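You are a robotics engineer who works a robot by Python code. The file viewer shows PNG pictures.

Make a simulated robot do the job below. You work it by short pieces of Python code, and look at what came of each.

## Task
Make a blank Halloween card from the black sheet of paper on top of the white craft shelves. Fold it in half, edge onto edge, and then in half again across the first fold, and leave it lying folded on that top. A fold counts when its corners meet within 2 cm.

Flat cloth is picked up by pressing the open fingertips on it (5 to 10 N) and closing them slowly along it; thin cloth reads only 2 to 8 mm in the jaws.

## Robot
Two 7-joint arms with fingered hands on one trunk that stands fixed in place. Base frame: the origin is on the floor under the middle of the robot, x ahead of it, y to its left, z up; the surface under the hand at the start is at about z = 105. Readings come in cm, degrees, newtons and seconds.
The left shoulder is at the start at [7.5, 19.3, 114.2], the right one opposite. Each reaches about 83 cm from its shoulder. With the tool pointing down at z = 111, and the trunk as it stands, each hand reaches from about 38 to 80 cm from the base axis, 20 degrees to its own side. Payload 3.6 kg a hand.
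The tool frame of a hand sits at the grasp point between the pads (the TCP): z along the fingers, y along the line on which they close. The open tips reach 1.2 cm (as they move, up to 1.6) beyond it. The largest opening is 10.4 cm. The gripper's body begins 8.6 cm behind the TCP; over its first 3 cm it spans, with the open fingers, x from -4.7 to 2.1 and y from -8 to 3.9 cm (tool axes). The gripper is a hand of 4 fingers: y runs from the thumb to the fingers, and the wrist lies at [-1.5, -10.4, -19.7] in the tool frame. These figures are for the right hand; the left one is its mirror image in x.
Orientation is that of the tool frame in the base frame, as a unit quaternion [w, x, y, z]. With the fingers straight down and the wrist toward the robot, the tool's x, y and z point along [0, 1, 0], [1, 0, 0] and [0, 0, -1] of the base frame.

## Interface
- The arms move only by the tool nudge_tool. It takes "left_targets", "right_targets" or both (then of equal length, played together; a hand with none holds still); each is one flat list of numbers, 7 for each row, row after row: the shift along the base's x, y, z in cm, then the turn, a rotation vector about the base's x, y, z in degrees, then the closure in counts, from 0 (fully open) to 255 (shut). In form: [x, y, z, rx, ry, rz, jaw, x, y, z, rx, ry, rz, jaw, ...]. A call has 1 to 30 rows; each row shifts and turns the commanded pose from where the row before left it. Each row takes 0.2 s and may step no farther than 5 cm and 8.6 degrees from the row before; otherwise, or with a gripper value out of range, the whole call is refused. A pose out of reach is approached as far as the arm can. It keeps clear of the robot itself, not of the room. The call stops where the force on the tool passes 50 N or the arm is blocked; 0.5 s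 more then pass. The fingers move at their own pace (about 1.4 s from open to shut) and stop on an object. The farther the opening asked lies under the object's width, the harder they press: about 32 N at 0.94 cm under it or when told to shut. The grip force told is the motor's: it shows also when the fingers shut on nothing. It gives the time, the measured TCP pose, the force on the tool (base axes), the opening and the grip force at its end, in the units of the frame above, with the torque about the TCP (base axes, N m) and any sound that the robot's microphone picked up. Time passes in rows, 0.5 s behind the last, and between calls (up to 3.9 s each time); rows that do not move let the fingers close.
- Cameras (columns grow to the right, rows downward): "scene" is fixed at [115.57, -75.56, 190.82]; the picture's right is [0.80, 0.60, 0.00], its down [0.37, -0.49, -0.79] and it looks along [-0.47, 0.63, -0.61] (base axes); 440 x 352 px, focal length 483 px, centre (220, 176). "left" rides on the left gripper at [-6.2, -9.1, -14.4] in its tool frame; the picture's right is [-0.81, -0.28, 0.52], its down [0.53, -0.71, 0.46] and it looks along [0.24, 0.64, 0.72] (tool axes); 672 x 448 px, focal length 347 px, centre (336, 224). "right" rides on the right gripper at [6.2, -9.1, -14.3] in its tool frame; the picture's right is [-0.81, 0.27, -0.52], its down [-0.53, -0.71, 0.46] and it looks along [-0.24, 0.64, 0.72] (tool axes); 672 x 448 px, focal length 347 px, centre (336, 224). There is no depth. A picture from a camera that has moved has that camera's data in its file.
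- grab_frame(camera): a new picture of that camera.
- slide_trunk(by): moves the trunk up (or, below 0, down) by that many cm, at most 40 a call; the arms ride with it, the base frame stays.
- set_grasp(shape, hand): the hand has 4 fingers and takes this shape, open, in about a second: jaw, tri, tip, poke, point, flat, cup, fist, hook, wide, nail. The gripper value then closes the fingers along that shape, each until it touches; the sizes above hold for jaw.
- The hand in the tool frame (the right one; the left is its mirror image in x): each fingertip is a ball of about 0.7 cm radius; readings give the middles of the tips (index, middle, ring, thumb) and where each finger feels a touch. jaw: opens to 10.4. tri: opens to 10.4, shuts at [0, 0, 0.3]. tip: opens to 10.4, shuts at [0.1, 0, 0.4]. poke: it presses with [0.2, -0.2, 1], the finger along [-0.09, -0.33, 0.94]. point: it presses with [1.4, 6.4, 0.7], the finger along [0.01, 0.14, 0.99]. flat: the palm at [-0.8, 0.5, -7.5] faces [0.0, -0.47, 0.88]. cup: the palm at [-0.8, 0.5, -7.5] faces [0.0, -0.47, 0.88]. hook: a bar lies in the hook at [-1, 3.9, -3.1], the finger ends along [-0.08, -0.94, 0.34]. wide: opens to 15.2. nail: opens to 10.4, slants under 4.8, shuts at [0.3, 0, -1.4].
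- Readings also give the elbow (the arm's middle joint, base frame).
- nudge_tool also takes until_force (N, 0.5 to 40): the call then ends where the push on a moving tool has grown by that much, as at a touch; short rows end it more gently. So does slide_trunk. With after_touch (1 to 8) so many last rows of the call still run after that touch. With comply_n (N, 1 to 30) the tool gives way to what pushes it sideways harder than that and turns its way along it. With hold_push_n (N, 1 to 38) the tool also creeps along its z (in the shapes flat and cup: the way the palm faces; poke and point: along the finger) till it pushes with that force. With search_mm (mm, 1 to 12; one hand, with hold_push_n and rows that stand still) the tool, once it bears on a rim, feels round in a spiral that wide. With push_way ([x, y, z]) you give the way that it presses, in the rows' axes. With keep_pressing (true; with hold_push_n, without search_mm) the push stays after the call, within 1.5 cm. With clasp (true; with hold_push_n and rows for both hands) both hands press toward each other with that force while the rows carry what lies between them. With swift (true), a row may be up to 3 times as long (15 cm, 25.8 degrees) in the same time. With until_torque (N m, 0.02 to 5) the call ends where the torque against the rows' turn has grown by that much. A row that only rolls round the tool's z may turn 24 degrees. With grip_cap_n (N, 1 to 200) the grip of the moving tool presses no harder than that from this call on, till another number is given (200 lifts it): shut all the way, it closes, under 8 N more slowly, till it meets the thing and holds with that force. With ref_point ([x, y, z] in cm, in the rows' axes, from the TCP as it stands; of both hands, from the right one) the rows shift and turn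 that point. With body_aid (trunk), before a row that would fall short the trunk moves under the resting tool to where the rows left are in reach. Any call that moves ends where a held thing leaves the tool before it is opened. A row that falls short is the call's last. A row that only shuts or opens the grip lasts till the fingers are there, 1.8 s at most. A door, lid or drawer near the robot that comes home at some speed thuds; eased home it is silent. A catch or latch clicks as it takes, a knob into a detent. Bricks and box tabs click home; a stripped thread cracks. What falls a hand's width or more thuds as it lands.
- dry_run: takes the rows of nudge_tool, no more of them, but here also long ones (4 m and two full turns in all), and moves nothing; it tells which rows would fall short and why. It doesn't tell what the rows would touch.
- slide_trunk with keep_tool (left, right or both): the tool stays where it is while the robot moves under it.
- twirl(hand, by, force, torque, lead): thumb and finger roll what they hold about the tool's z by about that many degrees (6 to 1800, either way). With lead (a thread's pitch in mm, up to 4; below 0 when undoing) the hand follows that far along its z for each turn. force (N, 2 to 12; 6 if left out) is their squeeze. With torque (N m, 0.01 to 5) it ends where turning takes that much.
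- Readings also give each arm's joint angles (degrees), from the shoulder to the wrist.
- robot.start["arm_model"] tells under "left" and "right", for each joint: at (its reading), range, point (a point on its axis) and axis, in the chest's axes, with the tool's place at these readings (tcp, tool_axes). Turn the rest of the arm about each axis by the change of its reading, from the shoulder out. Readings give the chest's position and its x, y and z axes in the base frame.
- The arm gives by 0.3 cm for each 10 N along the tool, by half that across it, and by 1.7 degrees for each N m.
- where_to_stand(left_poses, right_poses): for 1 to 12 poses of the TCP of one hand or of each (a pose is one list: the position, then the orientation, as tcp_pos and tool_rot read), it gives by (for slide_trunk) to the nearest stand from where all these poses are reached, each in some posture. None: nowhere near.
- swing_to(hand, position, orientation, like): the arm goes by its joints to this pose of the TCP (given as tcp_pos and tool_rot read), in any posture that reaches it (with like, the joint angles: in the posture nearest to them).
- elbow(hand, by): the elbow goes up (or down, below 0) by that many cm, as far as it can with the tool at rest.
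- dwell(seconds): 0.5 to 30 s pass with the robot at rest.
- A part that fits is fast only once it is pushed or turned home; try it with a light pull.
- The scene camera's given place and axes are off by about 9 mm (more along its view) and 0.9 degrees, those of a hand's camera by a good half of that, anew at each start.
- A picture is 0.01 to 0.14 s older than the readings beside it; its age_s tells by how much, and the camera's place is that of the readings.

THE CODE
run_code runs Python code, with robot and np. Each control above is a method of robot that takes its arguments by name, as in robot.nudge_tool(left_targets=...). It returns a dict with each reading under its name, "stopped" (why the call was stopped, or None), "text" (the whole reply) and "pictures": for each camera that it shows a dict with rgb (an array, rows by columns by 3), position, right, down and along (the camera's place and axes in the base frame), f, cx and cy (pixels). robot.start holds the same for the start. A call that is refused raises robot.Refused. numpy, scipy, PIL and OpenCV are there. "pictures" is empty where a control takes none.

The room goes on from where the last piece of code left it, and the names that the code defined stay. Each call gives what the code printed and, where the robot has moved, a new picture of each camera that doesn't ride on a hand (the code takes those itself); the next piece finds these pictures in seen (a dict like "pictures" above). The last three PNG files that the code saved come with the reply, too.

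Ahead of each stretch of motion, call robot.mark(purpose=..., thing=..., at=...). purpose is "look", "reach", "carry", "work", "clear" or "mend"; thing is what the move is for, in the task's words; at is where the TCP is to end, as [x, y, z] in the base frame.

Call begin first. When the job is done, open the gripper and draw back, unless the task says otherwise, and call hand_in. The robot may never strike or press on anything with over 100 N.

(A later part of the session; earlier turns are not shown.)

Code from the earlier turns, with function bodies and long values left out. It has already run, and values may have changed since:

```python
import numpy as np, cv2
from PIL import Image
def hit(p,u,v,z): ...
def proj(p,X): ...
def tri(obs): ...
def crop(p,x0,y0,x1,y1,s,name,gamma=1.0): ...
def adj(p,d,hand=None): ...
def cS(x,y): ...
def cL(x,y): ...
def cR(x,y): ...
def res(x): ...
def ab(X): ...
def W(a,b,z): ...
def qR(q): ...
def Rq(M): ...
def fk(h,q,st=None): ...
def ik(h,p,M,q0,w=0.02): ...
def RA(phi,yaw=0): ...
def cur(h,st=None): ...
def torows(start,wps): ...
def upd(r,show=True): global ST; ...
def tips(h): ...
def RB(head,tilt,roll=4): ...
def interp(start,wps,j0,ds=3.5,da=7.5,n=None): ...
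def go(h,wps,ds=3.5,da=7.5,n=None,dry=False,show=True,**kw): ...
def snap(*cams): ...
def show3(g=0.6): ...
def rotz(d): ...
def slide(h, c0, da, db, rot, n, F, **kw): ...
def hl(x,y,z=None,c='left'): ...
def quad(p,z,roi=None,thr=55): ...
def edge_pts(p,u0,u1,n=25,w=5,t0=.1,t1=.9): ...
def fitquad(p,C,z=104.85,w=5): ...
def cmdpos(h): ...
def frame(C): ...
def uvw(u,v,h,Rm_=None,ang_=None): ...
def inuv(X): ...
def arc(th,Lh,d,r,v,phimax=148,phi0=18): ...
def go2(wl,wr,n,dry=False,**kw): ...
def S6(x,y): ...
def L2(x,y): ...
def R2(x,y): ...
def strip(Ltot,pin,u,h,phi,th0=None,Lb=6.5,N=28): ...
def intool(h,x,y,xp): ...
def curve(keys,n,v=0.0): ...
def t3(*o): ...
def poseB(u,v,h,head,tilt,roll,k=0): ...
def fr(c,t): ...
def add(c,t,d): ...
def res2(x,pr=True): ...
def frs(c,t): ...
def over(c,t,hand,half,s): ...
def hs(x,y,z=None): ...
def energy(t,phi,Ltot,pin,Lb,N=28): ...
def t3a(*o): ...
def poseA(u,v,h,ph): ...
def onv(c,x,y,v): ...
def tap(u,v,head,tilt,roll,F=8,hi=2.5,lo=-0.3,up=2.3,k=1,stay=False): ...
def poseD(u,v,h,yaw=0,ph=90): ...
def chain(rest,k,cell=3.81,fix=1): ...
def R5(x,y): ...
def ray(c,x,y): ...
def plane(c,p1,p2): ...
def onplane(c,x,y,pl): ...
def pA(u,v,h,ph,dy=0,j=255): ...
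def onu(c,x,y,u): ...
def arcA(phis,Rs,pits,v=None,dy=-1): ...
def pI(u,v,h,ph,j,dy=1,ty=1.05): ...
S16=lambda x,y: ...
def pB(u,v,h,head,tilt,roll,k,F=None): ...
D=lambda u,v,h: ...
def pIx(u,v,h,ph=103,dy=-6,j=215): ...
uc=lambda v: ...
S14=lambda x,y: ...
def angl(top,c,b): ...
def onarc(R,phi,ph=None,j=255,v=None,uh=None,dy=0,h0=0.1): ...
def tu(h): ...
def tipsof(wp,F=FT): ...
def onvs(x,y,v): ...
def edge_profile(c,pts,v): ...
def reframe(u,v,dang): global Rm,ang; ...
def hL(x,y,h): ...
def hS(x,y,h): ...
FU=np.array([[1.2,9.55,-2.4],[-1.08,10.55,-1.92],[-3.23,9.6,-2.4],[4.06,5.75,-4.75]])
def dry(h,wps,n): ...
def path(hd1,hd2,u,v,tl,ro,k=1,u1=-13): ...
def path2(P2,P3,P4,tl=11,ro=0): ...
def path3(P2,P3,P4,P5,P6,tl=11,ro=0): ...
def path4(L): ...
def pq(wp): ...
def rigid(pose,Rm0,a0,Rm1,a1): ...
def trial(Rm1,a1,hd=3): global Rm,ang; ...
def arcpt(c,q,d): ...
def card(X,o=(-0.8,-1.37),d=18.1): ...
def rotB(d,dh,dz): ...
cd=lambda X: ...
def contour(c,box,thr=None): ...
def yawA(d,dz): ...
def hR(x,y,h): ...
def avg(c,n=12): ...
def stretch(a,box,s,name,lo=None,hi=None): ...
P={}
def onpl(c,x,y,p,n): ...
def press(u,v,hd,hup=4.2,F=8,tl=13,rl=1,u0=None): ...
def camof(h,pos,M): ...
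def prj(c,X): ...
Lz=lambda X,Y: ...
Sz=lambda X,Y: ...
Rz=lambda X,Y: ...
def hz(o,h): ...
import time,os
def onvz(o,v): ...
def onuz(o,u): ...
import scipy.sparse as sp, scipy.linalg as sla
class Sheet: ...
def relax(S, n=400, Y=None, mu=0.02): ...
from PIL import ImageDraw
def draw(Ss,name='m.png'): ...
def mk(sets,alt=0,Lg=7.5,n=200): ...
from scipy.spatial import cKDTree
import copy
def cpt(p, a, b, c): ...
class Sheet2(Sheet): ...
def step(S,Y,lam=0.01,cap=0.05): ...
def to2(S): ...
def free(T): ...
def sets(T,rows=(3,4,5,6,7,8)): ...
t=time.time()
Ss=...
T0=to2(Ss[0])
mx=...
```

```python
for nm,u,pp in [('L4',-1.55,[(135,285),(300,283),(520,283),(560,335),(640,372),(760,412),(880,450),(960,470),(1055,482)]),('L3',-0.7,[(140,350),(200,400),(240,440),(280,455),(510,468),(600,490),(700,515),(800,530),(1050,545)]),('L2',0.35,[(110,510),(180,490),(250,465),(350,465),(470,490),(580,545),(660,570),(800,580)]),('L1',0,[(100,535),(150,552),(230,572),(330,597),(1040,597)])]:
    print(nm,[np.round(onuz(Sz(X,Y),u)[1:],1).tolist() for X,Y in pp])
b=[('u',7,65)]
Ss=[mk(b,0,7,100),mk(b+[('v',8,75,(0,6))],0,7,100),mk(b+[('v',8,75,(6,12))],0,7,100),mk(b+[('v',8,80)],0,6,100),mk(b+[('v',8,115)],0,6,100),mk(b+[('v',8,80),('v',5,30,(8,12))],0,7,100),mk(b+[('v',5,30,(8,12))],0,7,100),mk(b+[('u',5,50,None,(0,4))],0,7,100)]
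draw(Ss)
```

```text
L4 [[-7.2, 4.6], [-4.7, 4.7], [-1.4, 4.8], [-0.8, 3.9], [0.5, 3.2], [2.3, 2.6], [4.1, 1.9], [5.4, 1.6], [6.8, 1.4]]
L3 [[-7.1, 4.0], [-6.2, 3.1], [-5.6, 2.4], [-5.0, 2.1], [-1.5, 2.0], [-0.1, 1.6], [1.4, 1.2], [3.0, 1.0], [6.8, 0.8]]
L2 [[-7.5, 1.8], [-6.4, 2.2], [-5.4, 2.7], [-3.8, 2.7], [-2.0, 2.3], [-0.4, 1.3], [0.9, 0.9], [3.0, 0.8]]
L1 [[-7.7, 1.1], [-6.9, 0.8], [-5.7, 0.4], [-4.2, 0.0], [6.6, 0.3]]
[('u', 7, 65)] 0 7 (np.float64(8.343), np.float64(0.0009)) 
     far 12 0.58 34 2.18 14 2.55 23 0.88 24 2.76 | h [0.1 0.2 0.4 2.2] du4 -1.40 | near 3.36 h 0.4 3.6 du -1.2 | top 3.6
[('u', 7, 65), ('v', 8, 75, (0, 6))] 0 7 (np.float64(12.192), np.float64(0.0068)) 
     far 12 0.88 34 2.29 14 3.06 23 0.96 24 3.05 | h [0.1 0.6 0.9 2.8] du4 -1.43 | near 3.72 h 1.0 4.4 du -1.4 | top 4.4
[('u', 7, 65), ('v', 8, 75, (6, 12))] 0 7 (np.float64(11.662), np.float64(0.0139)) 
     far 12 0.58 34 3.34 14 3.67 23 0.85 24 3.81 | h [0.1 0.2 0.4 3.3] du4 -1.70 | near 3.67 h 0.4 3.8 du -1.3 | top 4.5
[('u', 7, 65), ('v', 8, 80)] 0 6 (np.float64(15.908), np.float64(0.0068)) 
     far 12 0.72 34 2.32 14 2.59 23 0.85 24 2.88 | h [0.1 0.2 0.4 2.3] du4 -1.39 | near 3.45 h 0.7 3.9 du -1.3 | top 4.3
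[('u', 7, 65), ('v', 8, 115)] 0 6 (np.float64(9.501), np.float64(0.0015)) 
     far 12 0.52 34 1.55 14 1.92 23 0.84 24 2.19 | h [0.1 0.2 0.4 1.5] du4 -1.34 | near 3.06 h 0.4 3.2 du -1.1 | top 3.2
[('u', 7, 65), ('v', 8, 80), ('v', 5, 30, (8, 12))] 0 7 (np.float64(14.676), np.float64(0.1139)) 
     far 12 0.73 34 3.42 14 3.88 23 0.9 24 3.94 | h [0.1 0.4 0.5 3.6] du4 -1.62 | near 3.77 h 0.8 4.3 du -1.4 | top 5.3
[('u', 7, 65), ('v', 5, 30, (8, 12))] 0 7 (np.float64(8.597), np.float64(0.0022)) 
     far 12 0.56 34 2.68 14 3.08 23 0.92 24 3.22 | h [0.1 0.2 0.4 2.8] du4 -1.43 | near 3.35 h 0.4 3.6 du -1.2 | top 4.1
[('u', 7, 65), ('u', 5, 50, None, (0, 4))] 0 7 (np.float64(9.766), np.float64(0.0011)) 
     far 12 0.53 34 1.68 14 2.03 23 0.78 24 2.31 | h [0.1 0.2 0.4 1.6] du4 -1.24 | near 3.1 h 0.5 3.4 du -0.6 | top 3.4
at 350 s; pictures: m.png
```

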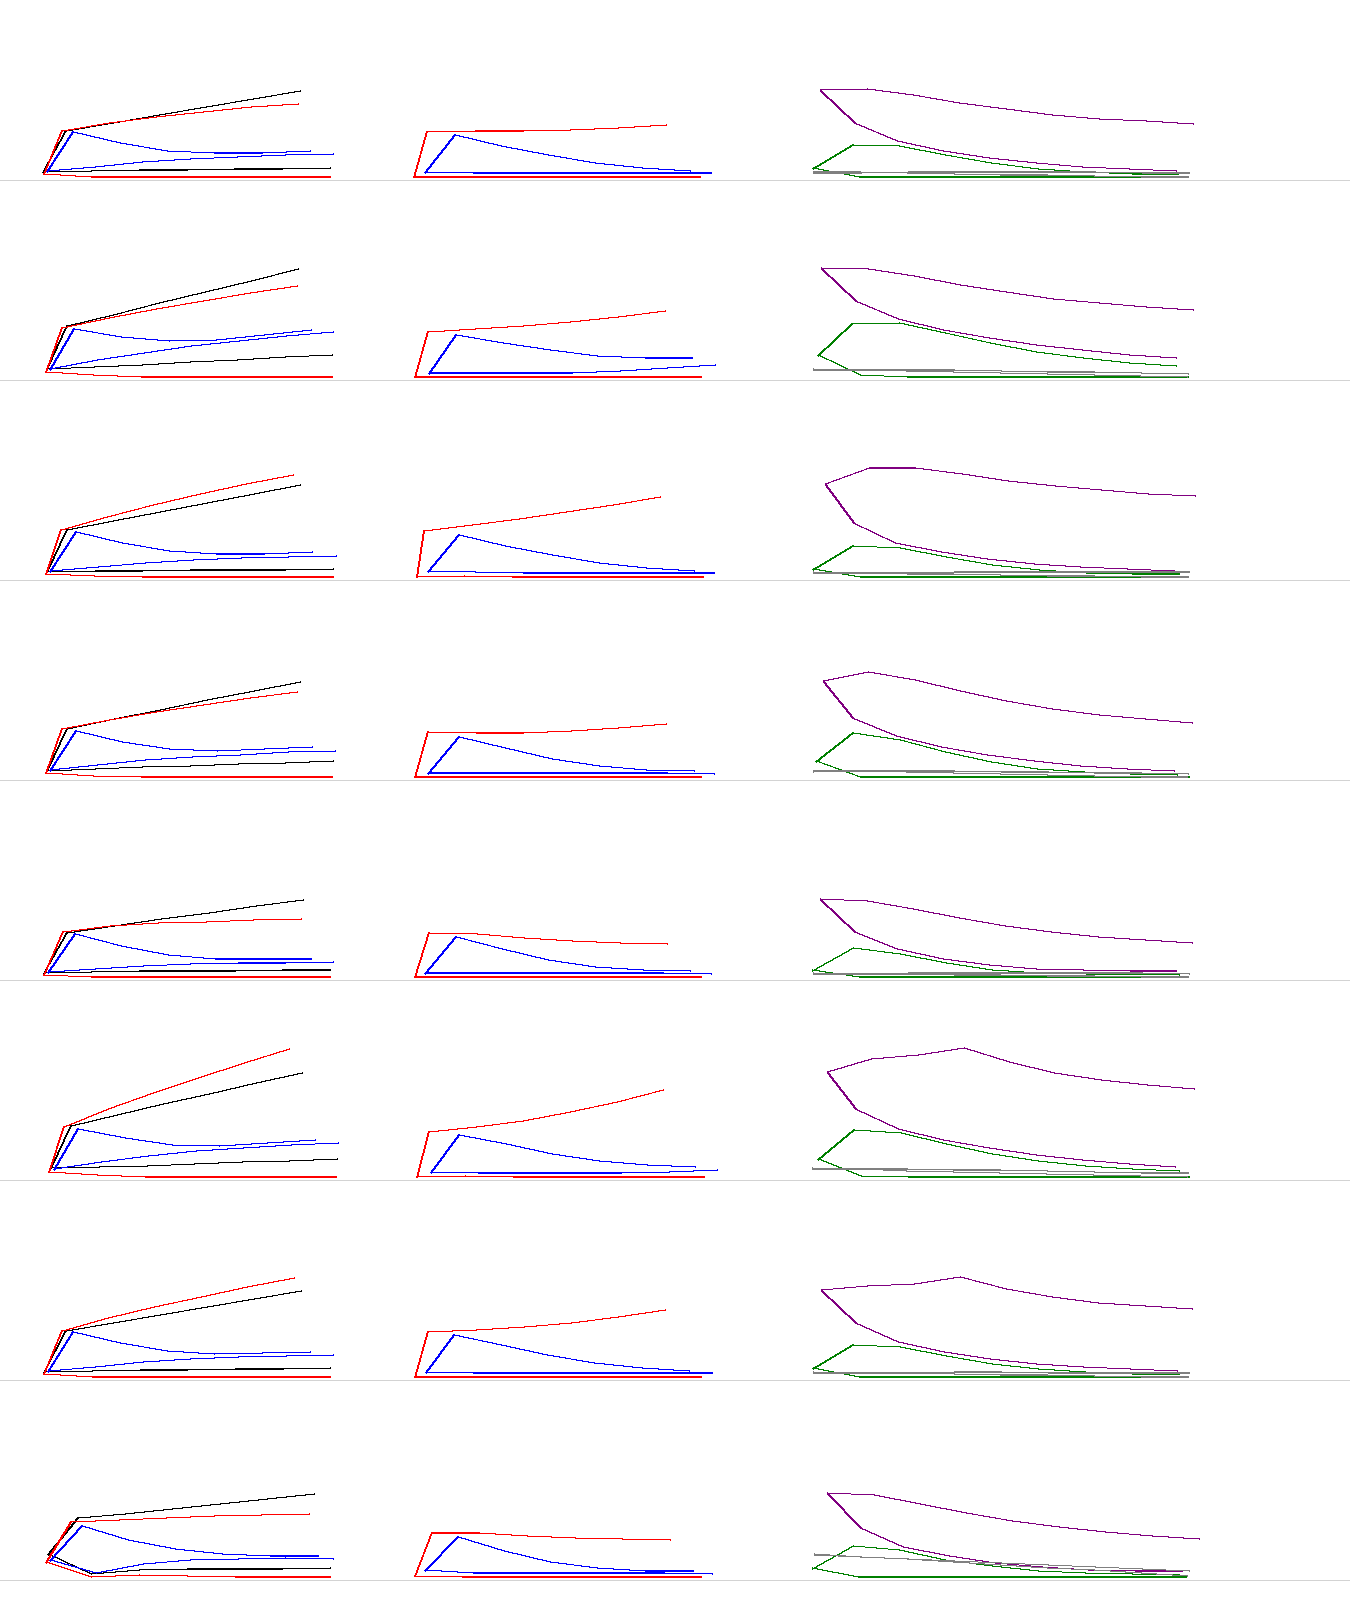

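```python
w1=pB(-3.5,-5.3,6.3,19,13,0,1,FU);w2=pB(-3.4,-5.4,-1.6,19,13,0,1,FU)
print(tipsof(w2,FU).tolist())
txt=dry('right',[w1,w2],[3,6]);print(txt)
if txt.startswith('every row'):
    robot.mark(purpose='mend',thing='black sheet of paper',at=[float(x) for x in pB(-3.4,-5.4,0.5,19,13,0,1,FU)[0]])
    r=go('right',[w1],n=[4],show=False);print(tu('right').tolist())
    r=go('right',[w2],n=[14],until_force=13)
    print(tu('right').tolist());show3()
```

```text
[[-5.2, -7.17, -1.4], [-3.4, -5.4, -1.6], [-1.03, -5.69, -1.38], [-6.51, -12.15, -0.11]]
every row is in reach
[[-5.26, -6.96, 6.42], [-3.43, -5.19, 6.26], [-1.15, -5.33, 6.48], [-6.53, -11.94, 7.71]]
t 355.1 stopped: stopped in row 14 (right hand): the force on the tool changed by as much as was asked; the commanded pose now lies on the row's line, as far along as the tool got
left abz [ 10.54  56.72 117.1 ] F [ 0.71 -0.14  0.4 ] gap 0.0 grip 5.1 q [162.9, 44.8, -113.5, 73.0, 114.4, -109.0, -27.1]
right abz [ 12.27  34.77 100.46] F [ 0.07 -0.35  6.2 ] gap 0.01 grip 0.0 q [133.8, 11.9, -95.6, 137.3, -140.6, 68.5, -90.6]
[[-5.08, -6.96, 0.71], [-3.27, -5.15, 0.73], [-0.94, -5.24, 0.64], [-6.34, -11.99, 1.73]]
at 355 s; pictures: scene, s.png, l.png, r.png
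```

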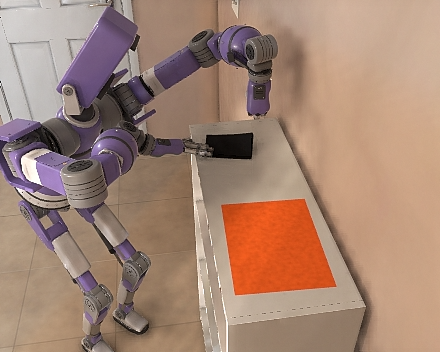

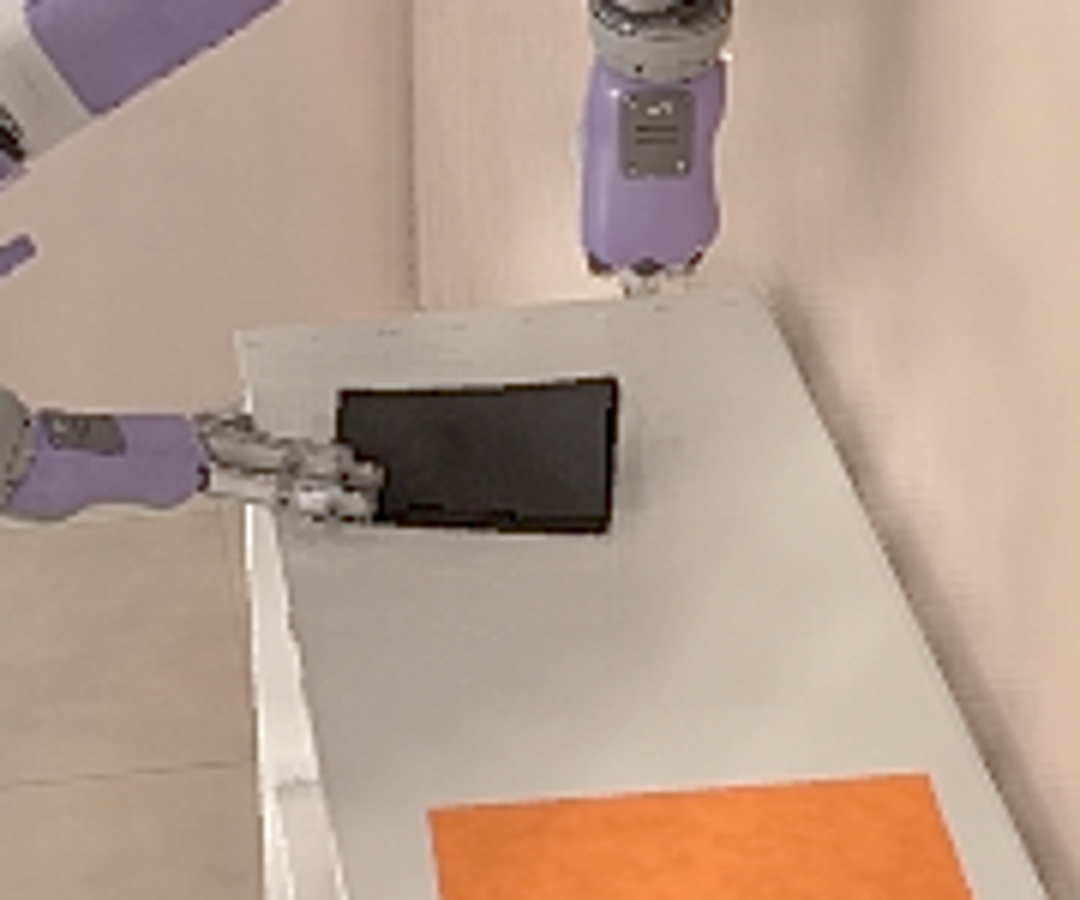

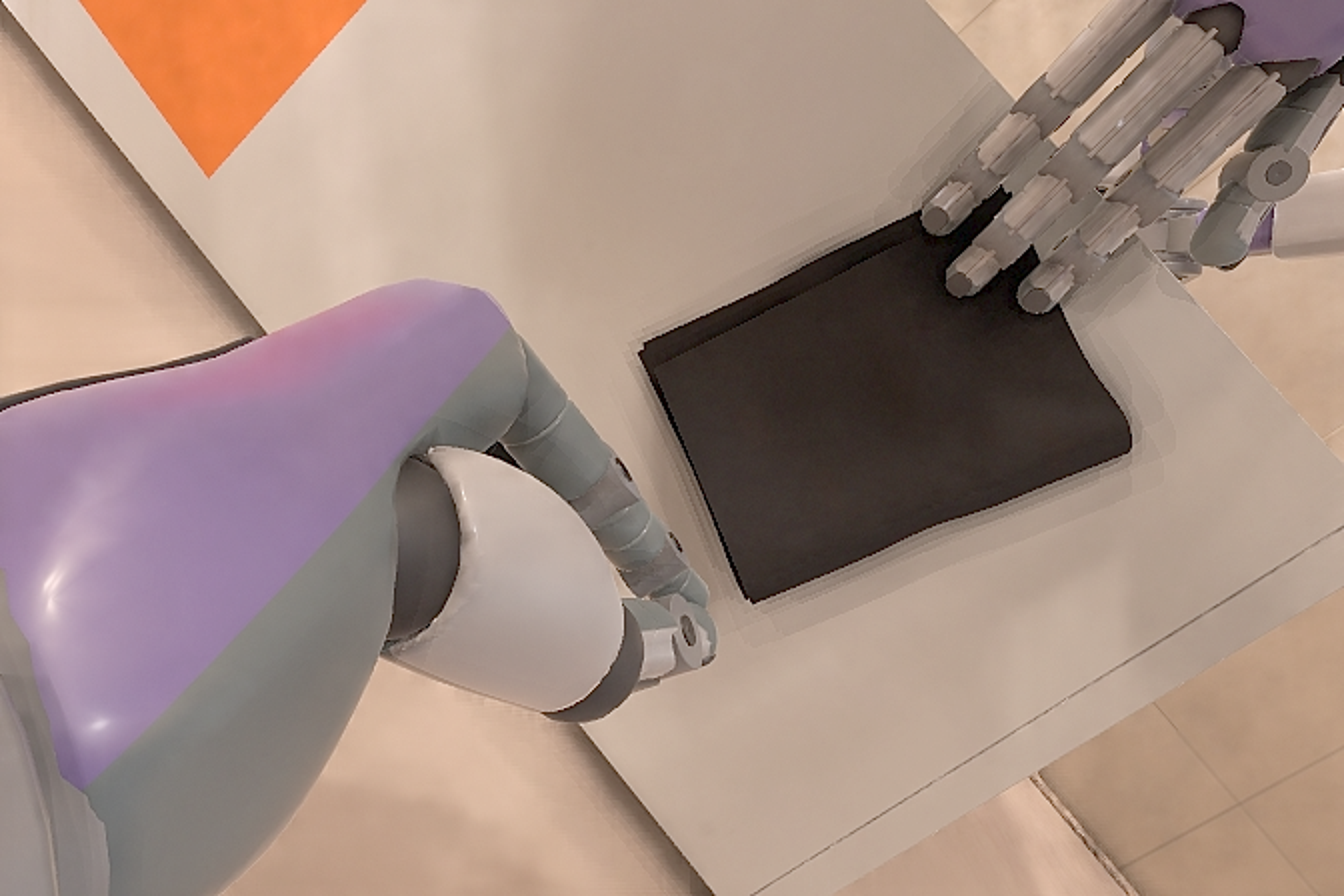

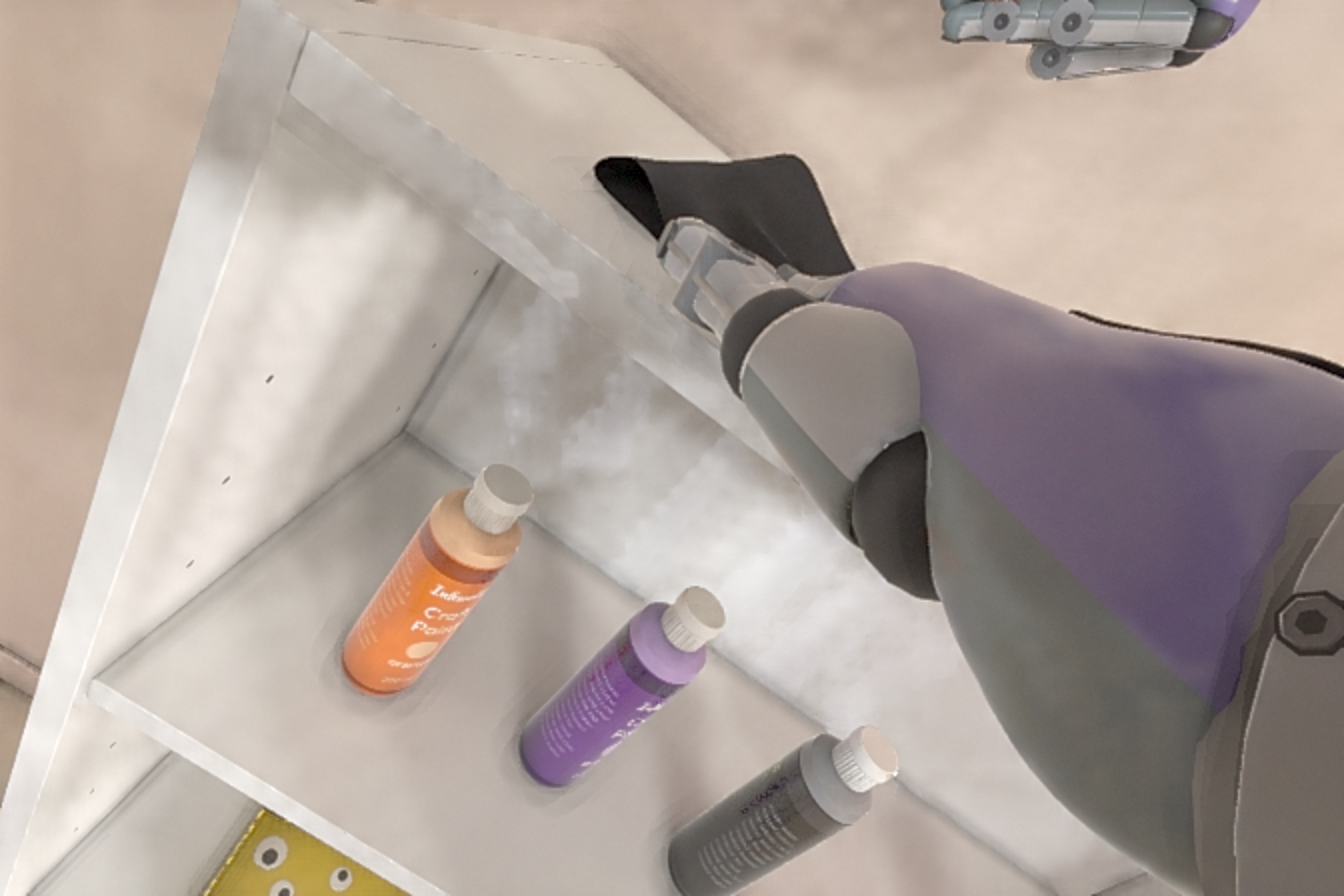

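```python
r=upd(robot.nudge_tool(right_targets=[0,0,0,0,0,0,0]*8,hold_push_n=12,push_way=[0,0,-1]));print(tu('right').tolist())
p,M=cur('right')
w0=(p+np.array([0,0,7.0]),M,0)
w1=pB(-7.9,-5.5,7.3,22,14,0,1,FU)
txt=dry('right',[w0,w1],[5,3]);print(txt)
if txt.startswith('every row'):
    robot.mark(purpose='mend',thing='black sheet of paper',at=[float(x) for x in w1[0]])
    r=go('right',[w0,w1],n=[6,3]);print(tu('right').tolist());show3()
```

```text
t 357.2 stopped: None
left abz [ 10.61  56.62 117.07] F [-0.28 -0.42  0.2 ] gap 0.0 grip 4.9 q [162.9, 44.8, -113.5, 73.0, 114.4, -109.0, -27.1]
right abz [ 12.22  34.8  100.  ] F [-0.14  0.57 11.6 ] gap 0.01 grip 0.0 q [132.9, 11.8, -96.4, 137.6, -142.6, 68.9, -90.1]
[[-5.21, -6.93, 0.67], [-3.39, -5.09, 0.6], [-0.96, -5.19, 0.66], [-6.38, -12.03, 1.3]]
every row is in reach
t 359.6 stopped: None
left abz [ 10.59  56.78 117.1 ] F [-0.14  0.28 -0.3 ] gap 0.0 grip 5.1 q [162.9, 44.8, -113.4, 73.0, 114.4, -109.0, -27.1]
right abz [  8.    35.05 107.19] F [-0.49 -0.49 -0.7 ] gap 9.6 grip 0.0 q [143.9, 5.7, -84.0, 127.0, -114.2, 66.7, -100.9]
[[-9.86, -7.08, 6.62], [-8.25, -5.25, 6.18], [-6.08, -5.27, 6.58], [-10.98, -12.14, 7.93]]
at 360 s; pictures: scene, s.png, l.png, r.png
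```

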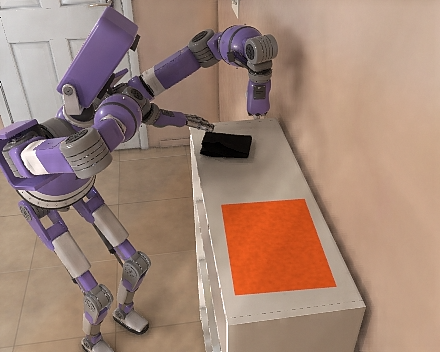

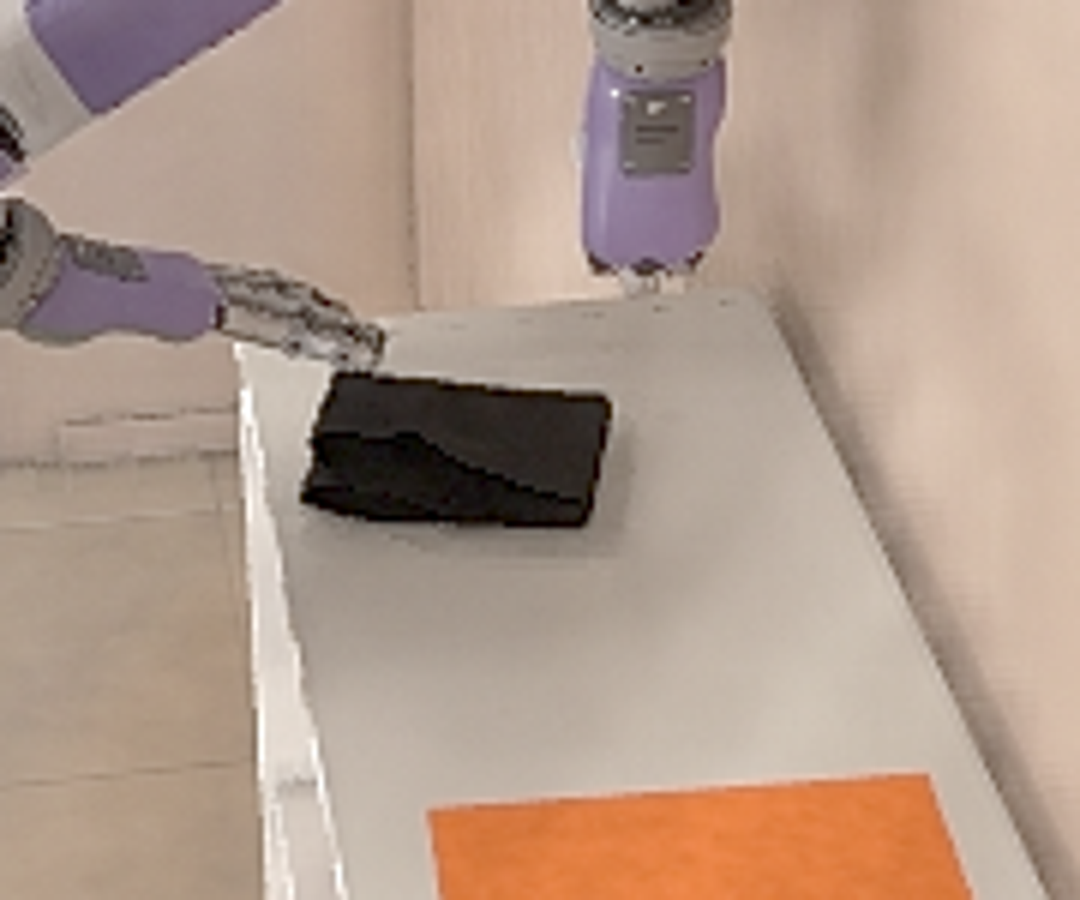

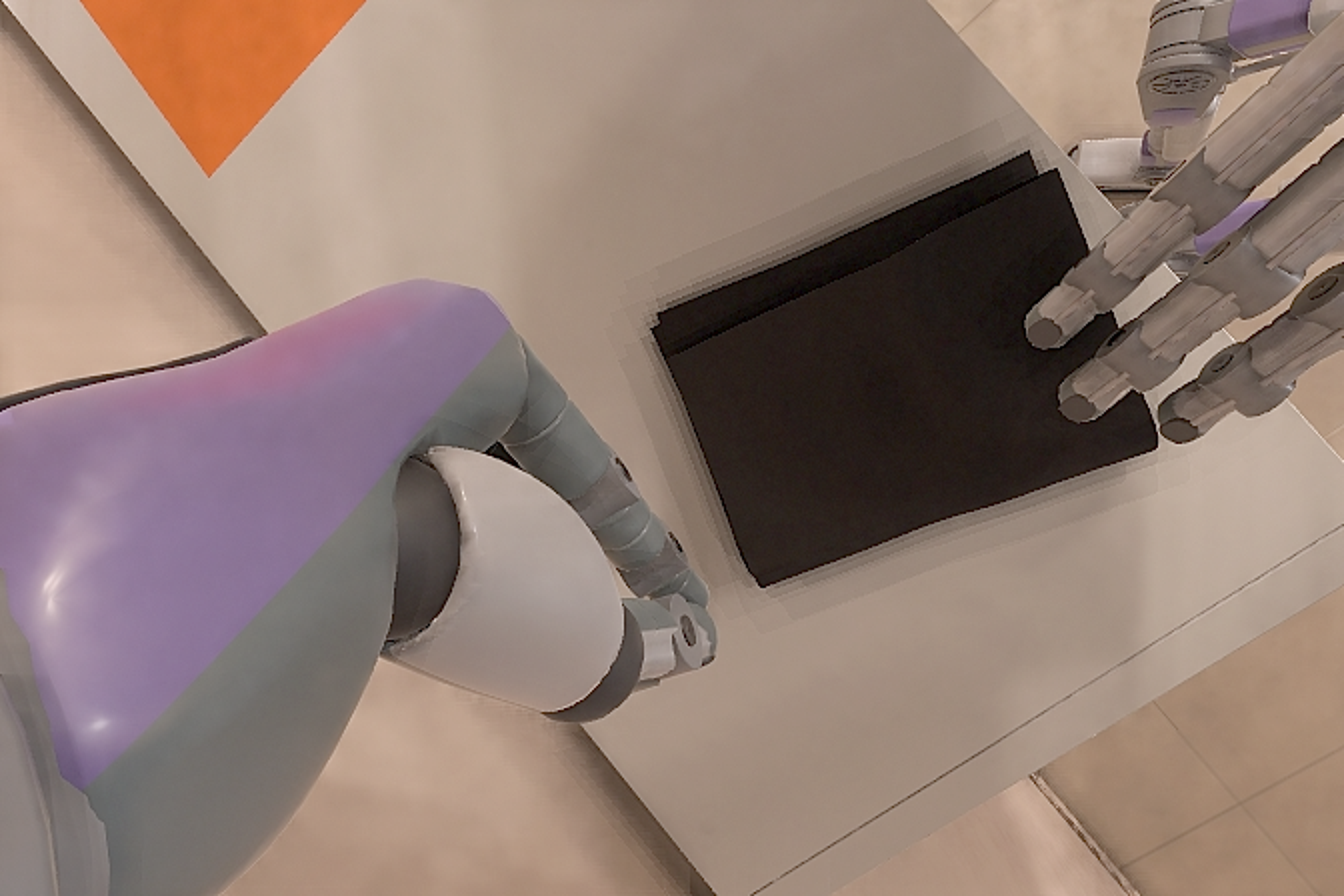

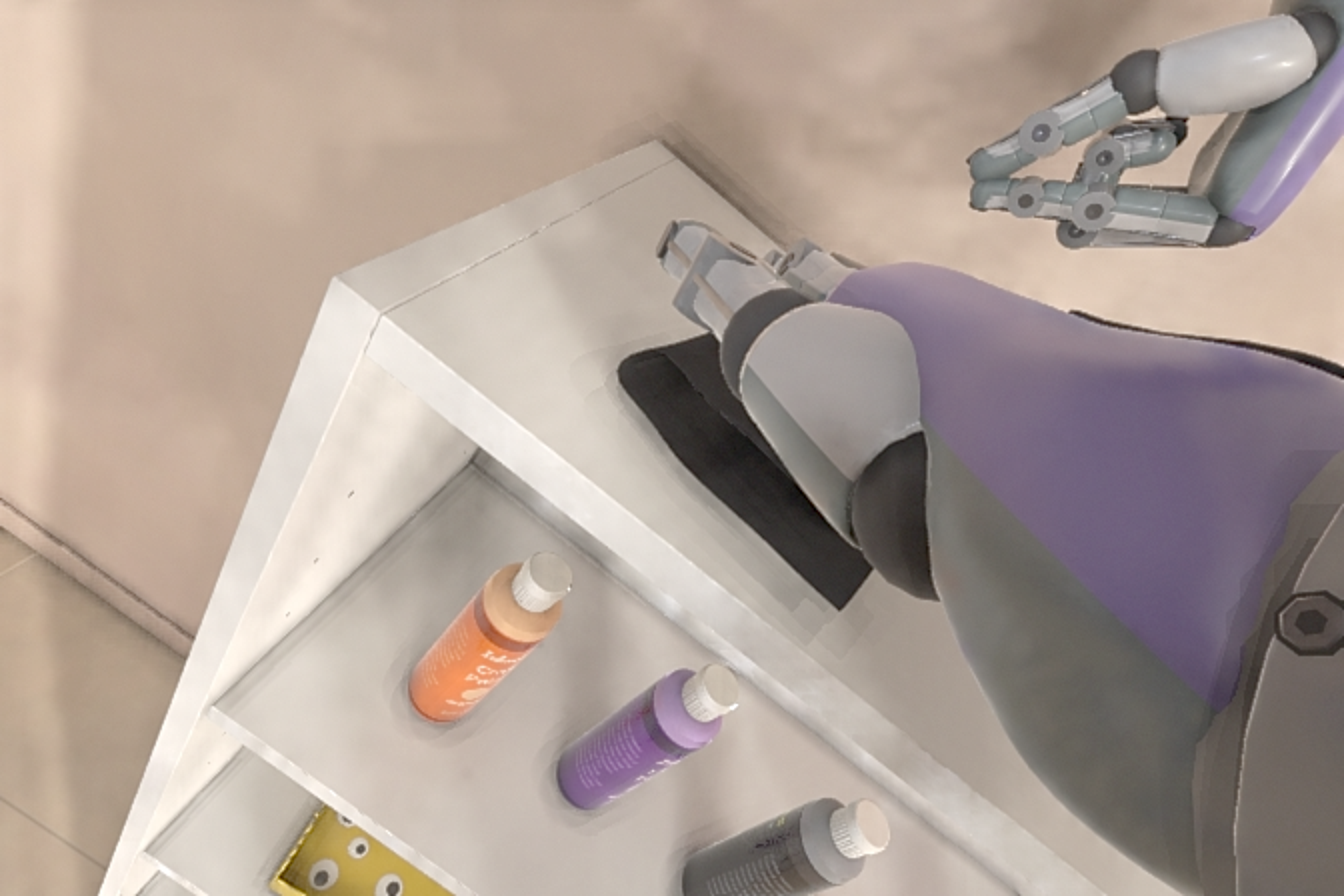

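```python
aL=avg('left',24);aS=avg('scene',40);aR=avg('right',16)
stretch(aL,(310,65,590,315),5,'l.png');stretch(aS,(198,128,258,164),20,'s.png');stretch(aR,(300,160,450,315),8,'r.png')
```

```text
0.13888888 28.568613
0.008333334 20.106668
3.8125 57.07812
at 360 s; pictures: l.png, s.png, r.png
```

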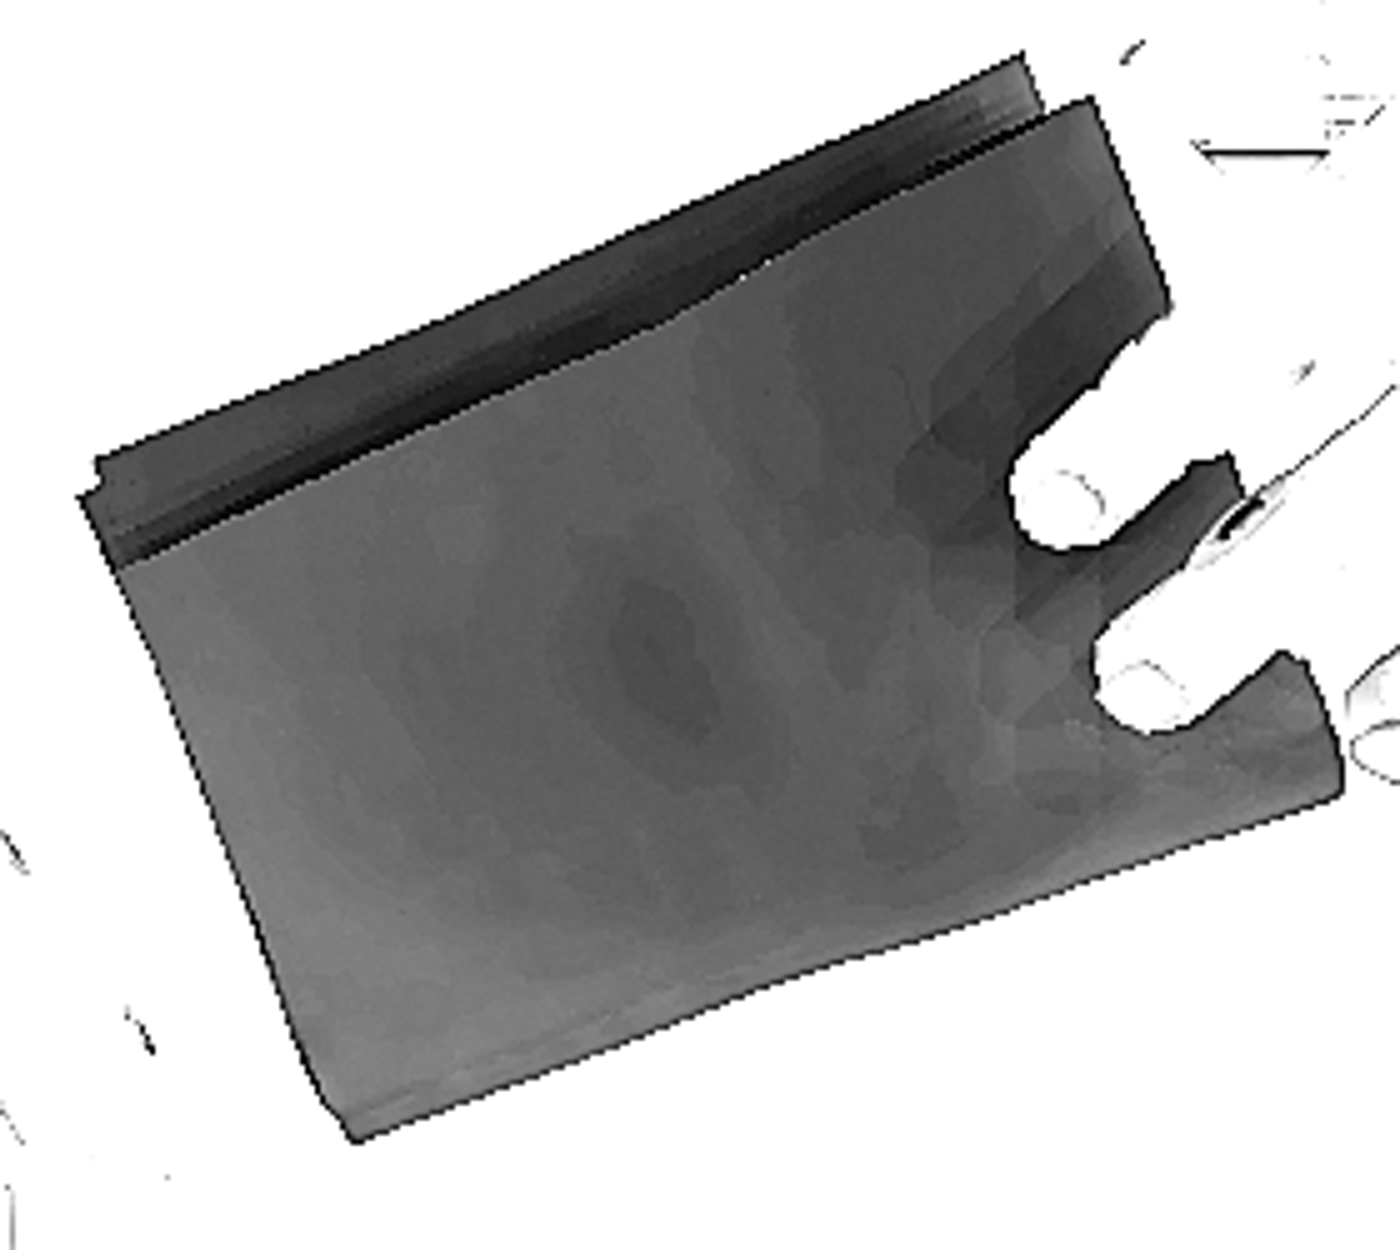

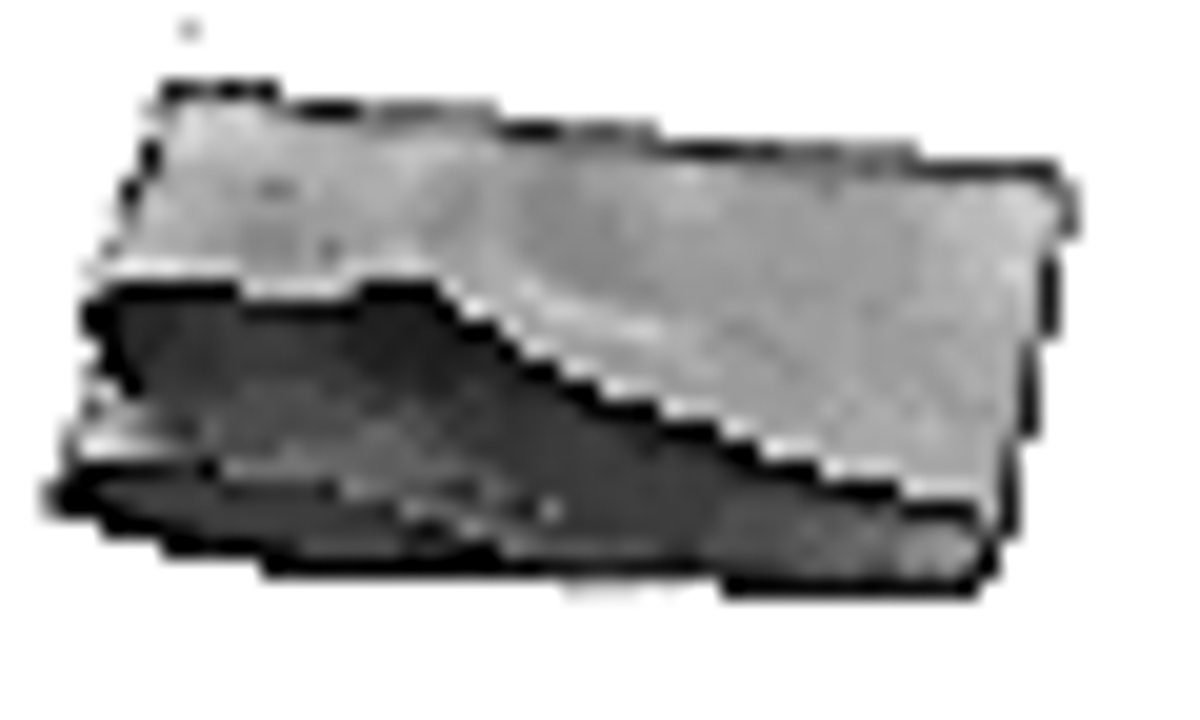

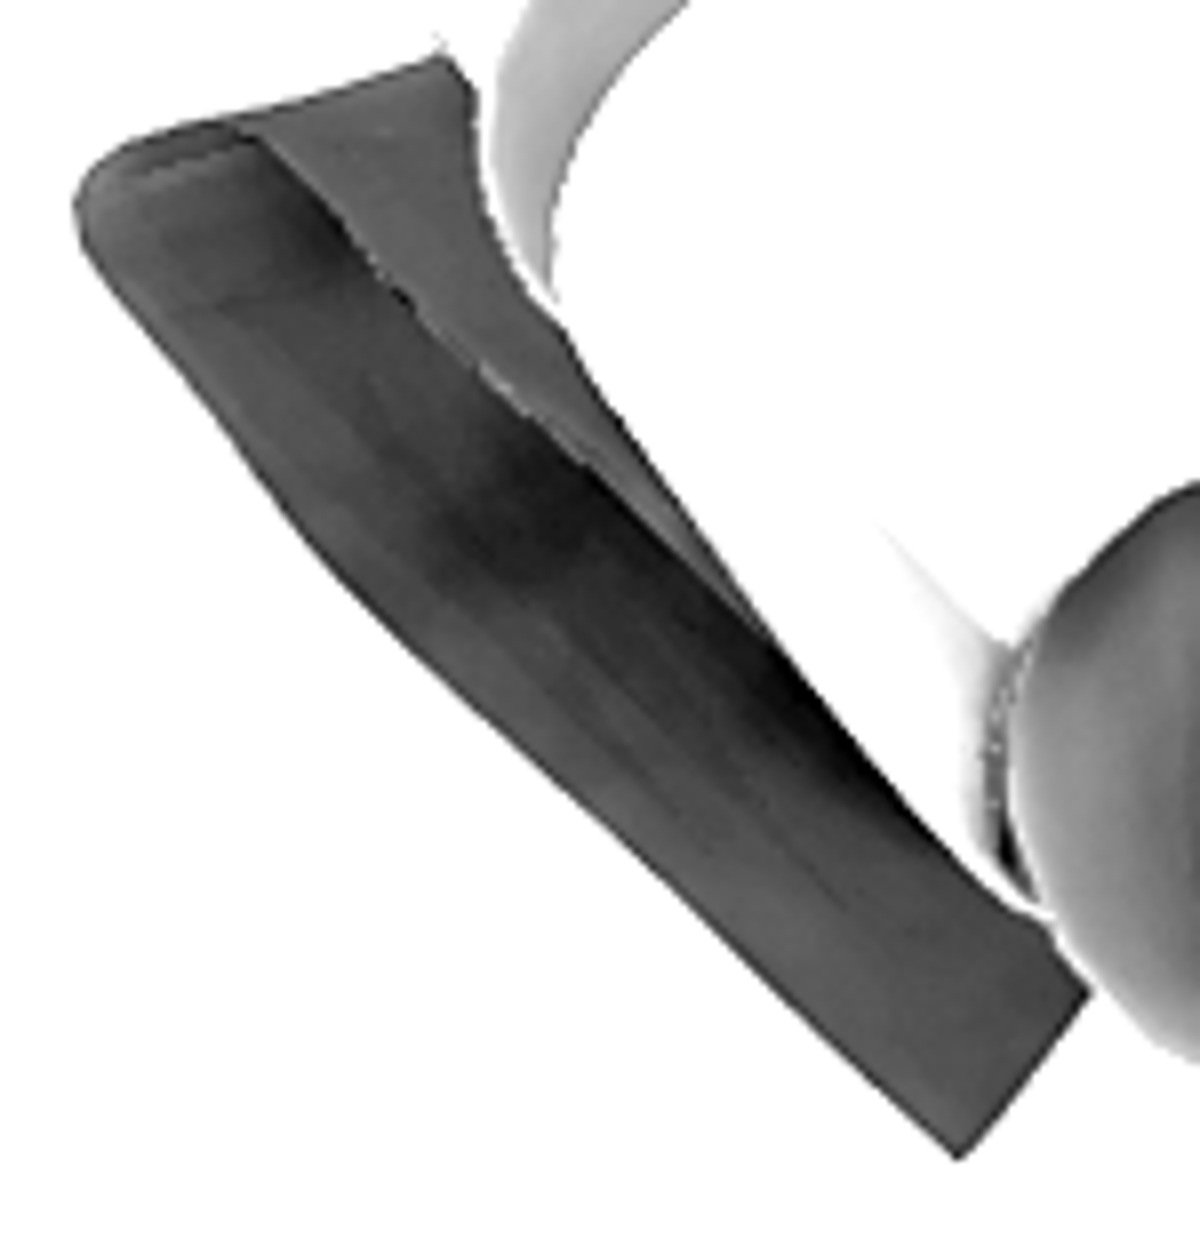

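```python
Rz=lambda X,Y:(P['right'],300+X/8,160+Y/8)
c={'bn':t3(Lz(1023,52),Rz(960,1160))[0],'bn2':t3(Lz(1023,52),Sz(45,505))[0],'fn':t3(Lz(1092,97),Sz(85,305))[0],
'L2':t3(Lz(97,459),Sz(980,595))[0],'L1':t3(Lz(77,497),Sz(998,570))[0],'L4':t3(Lz(117,572),Sz(1000,505))[0],'nn':t3(Lz(1343,790),Rz(76,205))[0],'ridge':t3(Lz(675,318),Sz(430,280))[0],'nf':t3(Lz(355,1143),Sz(1075,200))[0]}
for k,v in c.items(): print(k,v,np.round(ab(uvw(*v)),1))
print('L3',hz(Lz(105,538),1.5))
d=lambda a,b:round(float(np.linalg.norm(c[a]-c[b])),2)
print(d('L1','L2'),d('L1','L4'),d('L2','L4'),d('bn','fn'))
```

```text
bn [-0.77 -8.48  1.24] [ 13.9  40.4 106.2]
bn2 [-0.7  -8.57  1.09] [ 14.   40.3 106.1]
fn [-1.97 -7.99  3.94] [ 12.9  41.1 108.9]
L2 [1.18 5.72 1.18] [ 18.7  53.9 106.2]
L1 [0.79 6.12 1.41] [ 18.4  54.4 106.4]
L4 [-0.6   6.11  1.64] [ 17.   54.7 106.6]
nn [-11.93  -7.59   0.99] [  3.2  43.5 106. ]
ridge [-1.82 -2.55  4.61] [ 14.1  46.4 109.6]
nf [-10.55   7.34   0.73] [  7.5  57.9 105.7]
L3 [-0.03  6.18  1.5 ]
0.6 1.4 1.87 2.99
at 360 s; pictures: none, as the robot has not moved
```

```python
reframe(0.0,-1.2,-5.6)
for nm,u,pp in [('L4',-1.4,[(85,305),(130,285),(230,288),(300,300),(380,282),(430,280),(520,355),(640,400),(760,445),(900,490),(1000,505)]),('L3',-0.8,[(100,340),(135,395),(190,420),(300,440),(440,485),(550,510)]),('L2',0.3,[(60,490),(80,468),(210,465),(330,487),(440,520),(500,550)]),('L1',0,[(45,510),(110,535),(170,555),(270,575),(560,580),(730,595),(980,595)])]:
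    print(nm,[np.round(onuz(Sz(X,Y),u)[1:],1).tolist() for X,Y in pp])
for X,Y in [(960,1160),(640,860),(320,560),(100,275),(76,205),(110,155),(215,120),(260,140),(400,300),(580,465),(740,615)]:
    print((X,Y),np.round(onvz(Rz(X,Y),-7.3),2))
print(t3(Lz(1023,52),Rz(960,1160))[0],t3(Lz(1343,790),Rz(76,205))[0],t3(Lz(77,497),Sz(998,570))[0])
```

```text
[16.16 47.4 ] -17.159999999999997
L4 [[-7.0, 3.9], [-6.3, 4.3], [-4.7, 4.4], [-3.7, 4.3], [-2.4, 4.7], [-1.7, 4.8], [-0.3, 3.6], [1.6, 2.9], [3.4, 2.3], [5.6, 1.7], [7.1, 1.5]]
L3 [[-6.7, 3.7], [-6.1, 2.7], [-5.3, 2.3], [-3.6, 2.1], [-1.4, 1.5], [0.3, 1.2]]
L2 [[-7.1, 1.6], [-6.8, 2.0], [-4.8, 2.3], [-3.0, 2.1], [-1.3, 1.6], [-0.4, 1.1]]
L1 [[-7.4, 1.0], [-6.4, 0.6], [-5.5, 0.3], [-4.0, 0.1], [0.5, 0.5], [3.1, 0.4], [6.9, 0.8]]
(960, 1160) [-0.11 -7.3   1.22]
(640, 860) [-3.65 -7.3   0.78]
(320, 560) [-7.44 -7.3   0.3 ]
(100, 275) [-10.67  -7.3    0.52]
(76, 205) [-11.25  -7.3    0.83]
(110, 155) [-11.29  -7.3    1.45]
(215, 120) [-10.73  -7.3    2.5 ]
(260, 140) [-10.31  -7.3    2.7 ]
(400, 300) [-8.48 -7.3   2.68]
(580, 465) [-6.42 -7.3   2.92]
(740, 615) [-4.64 -7.3   3.1 ]
[-0.06 -7.32  1.24] [-11.25  -7.52   0.99] [0.07 7.36 1.41]
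at 360 s; pictures: none, as the robot has not moved
```

```python
def mk2(Lg,set_=115,alt=0):
    S=Sheet(alt,Lg,nx=17,ny=13,cu=1.875,cv=1.908);S.init();S.setV(6,set_);S.setU(8,set_)
    S.pins=[(S.I(2,3),S.x[S.I(2,3)].copy(),[.1,.1,0]),(S.I(2,5),S.x[S.I(2,5)].copy(),[.1,0,0])]
    e=relax(S,300,mu=0.004);print('other order',Lg,e,S.rep())
for Lg in (5,6,7): mk2(Lg)
b=[('u',7,65)]
Ss=[mk([],0,5,300),mk([],0,5.5,300),mk(b+[('u',5,65)],0,6.3,100),mk(b+[('v',7,45,(9,12))],0,6.3,100),mk(b+[('v',7,45,(0,3))],0,6.3,100),mk(b+[('v',7,45,(9,12)),('v',9,-45,(9,12))],0,6.3,100),mk(b+[('v',7,45,(0,3)),('v',9,-45,(0,3))],0,6.3,100),mk(b+[('u',10,40,None,(0,3))],0,6.3,100),mk(b+[('u',2,40,None,(0,3))],0,6.3,100)]
draw(Ss[2:])
```

```text
other order 5 (np.float64(15.868), np.float64(0.0)) far 12 0.51 34 0.59 14 0.52 23 0.24 24 0.8 | h [0.1 0.2 0.4 0.5] du4 -0.32 | near 2.53 h 0.2 2.7 du -0.2 | top 2.7
other order 6 (np.float64(13.685), np.float64(0.0)) far 12 0.61 34 1.66 14 1.98 23 0.33 24 1.98 | h [0.1 0.3 0.6 2. ] du4 -0.41 | near 3.36 h 0.3 3.6 du -0.3 | top 3.7
other order 7 (np.float64(12.146), np.float64(0.0)) far 12 1.27 34 3.14 14 4.5 23 0.43 24 3.56 | h [0.1 1.2 1.6 4.5] du4 -0.82 | near 4.4 h 0.5 4.8 du -0.6 | top 5.1
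[] 0 5 (np.float64(15.267), np.float64(0.0)) 
     far 12 0.7 34 0.73 14 0.47 23 0.19 24 0.88 | h [0.1 0.2 0.4 0.5] du4 -0.19 | near 2.43 h 0.2 2.6 du -0.2 | top 2.6
[] 0 5.5 (np.float64(14.111), np.float64(0.0)) 
     far 12 0.73 34 0.86 14 0.86 23 0.29 24 1.12 | h [0.1 0.2 0.5 0.9] du4 -0.23 | near 2.76 h 0.3 3.0 du -0.3 | top 3.1
[('u', 7, 65), ('u', 5, 65)] 0 6.3 (np.float64(11.847), np.float64(0.0015)) 
     far 12 0.55 34 0.89 14 0.71 23 0.18 24 0.98 | h [0.1 0.2 0.4 0.7] du4 -0.28 | near 2.42 h 0.3 2.7 du 0.0 | top 2.7
[('u', 7, 65), ('v', 7, 45, (9, 12))] 0 6.3 (np.float64(9.235), np.float64(0.0061)) 
     far 12 0.52 34 2.01 14 2.42 23 0.88 24 2.59 | h [0.1 0.2 0.4 2.1] du4 -1.29 | near 3.34 h 0.4 3.5 du -1.2 | top 4.1
[('u', 7, 65), ('v', 7, 45, (0, 3))] 0 6.3 (np.float64(9.462), np.float64(0.0014)) 
     far 12 0.46 34 1.78 14 2.19 23 0.85 24 2.38 | h [0.1 0.2 0.4 1.8] du4 -1.39 | near 3.07 h 0.6 3.5 du -1.1 | top 3.5
[('u', 7, 65), ('v', 7, 45, (9, 12)), ('v', 9, -45, (9, 12))] 0 6.3 (np.float64(10.242), np.float64(0.0165)) 
     far 12 0.51 34 2.29 14 2.72 23 0.92 24 2.85 | h [0.1 0.2 0.4 2.5] du4 -1.30 | near 3.49 h 0.4 3.7 du -1.2 | top 4.4
[('u', 7, 65), ('v', 7, 45, (0, 3)), ('v', 9, -45, (0, 3))] 0 6.3 (np.float64(10.815), np.float64(0.001)) 
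     far 12 0.3 34 1.65 14 2.19 23 0.86 24 2.28 | h [0.1 0.2 0.4 1.6] du4 -1.52 | near 2.71 h 0.8 3.2 du -1.1 | top 3.2
[('u', 7, 65), ('u', 10, 40, None, (0, 3))] 0 6.3 (np.float64(10.246), np.float64(0.0014)) 
     far 12 0.55 34 1.79 14 2.16 23 0.85 24 2.41 | h [0.1 0.2 0.4 1.7] du4 -1.39 | near 3.14 h 0.4 3.3 du -1.1 | top 3.3
[('u', 7, 65), ('u', 2, 40, None, (0, 3))] 0 6.3 (np.float64(10.392), np.float64(0.0008)) 
     far 12 0.52 34 1.71 14 2.1 23 0.85 24 2.34 | h [0.1 0.2 0.4 1.7] du4 -1.37 | near 3.03 h 0.5 3.3 du -1.1 | top 3.3
at 360 s; pictures: m.png
```

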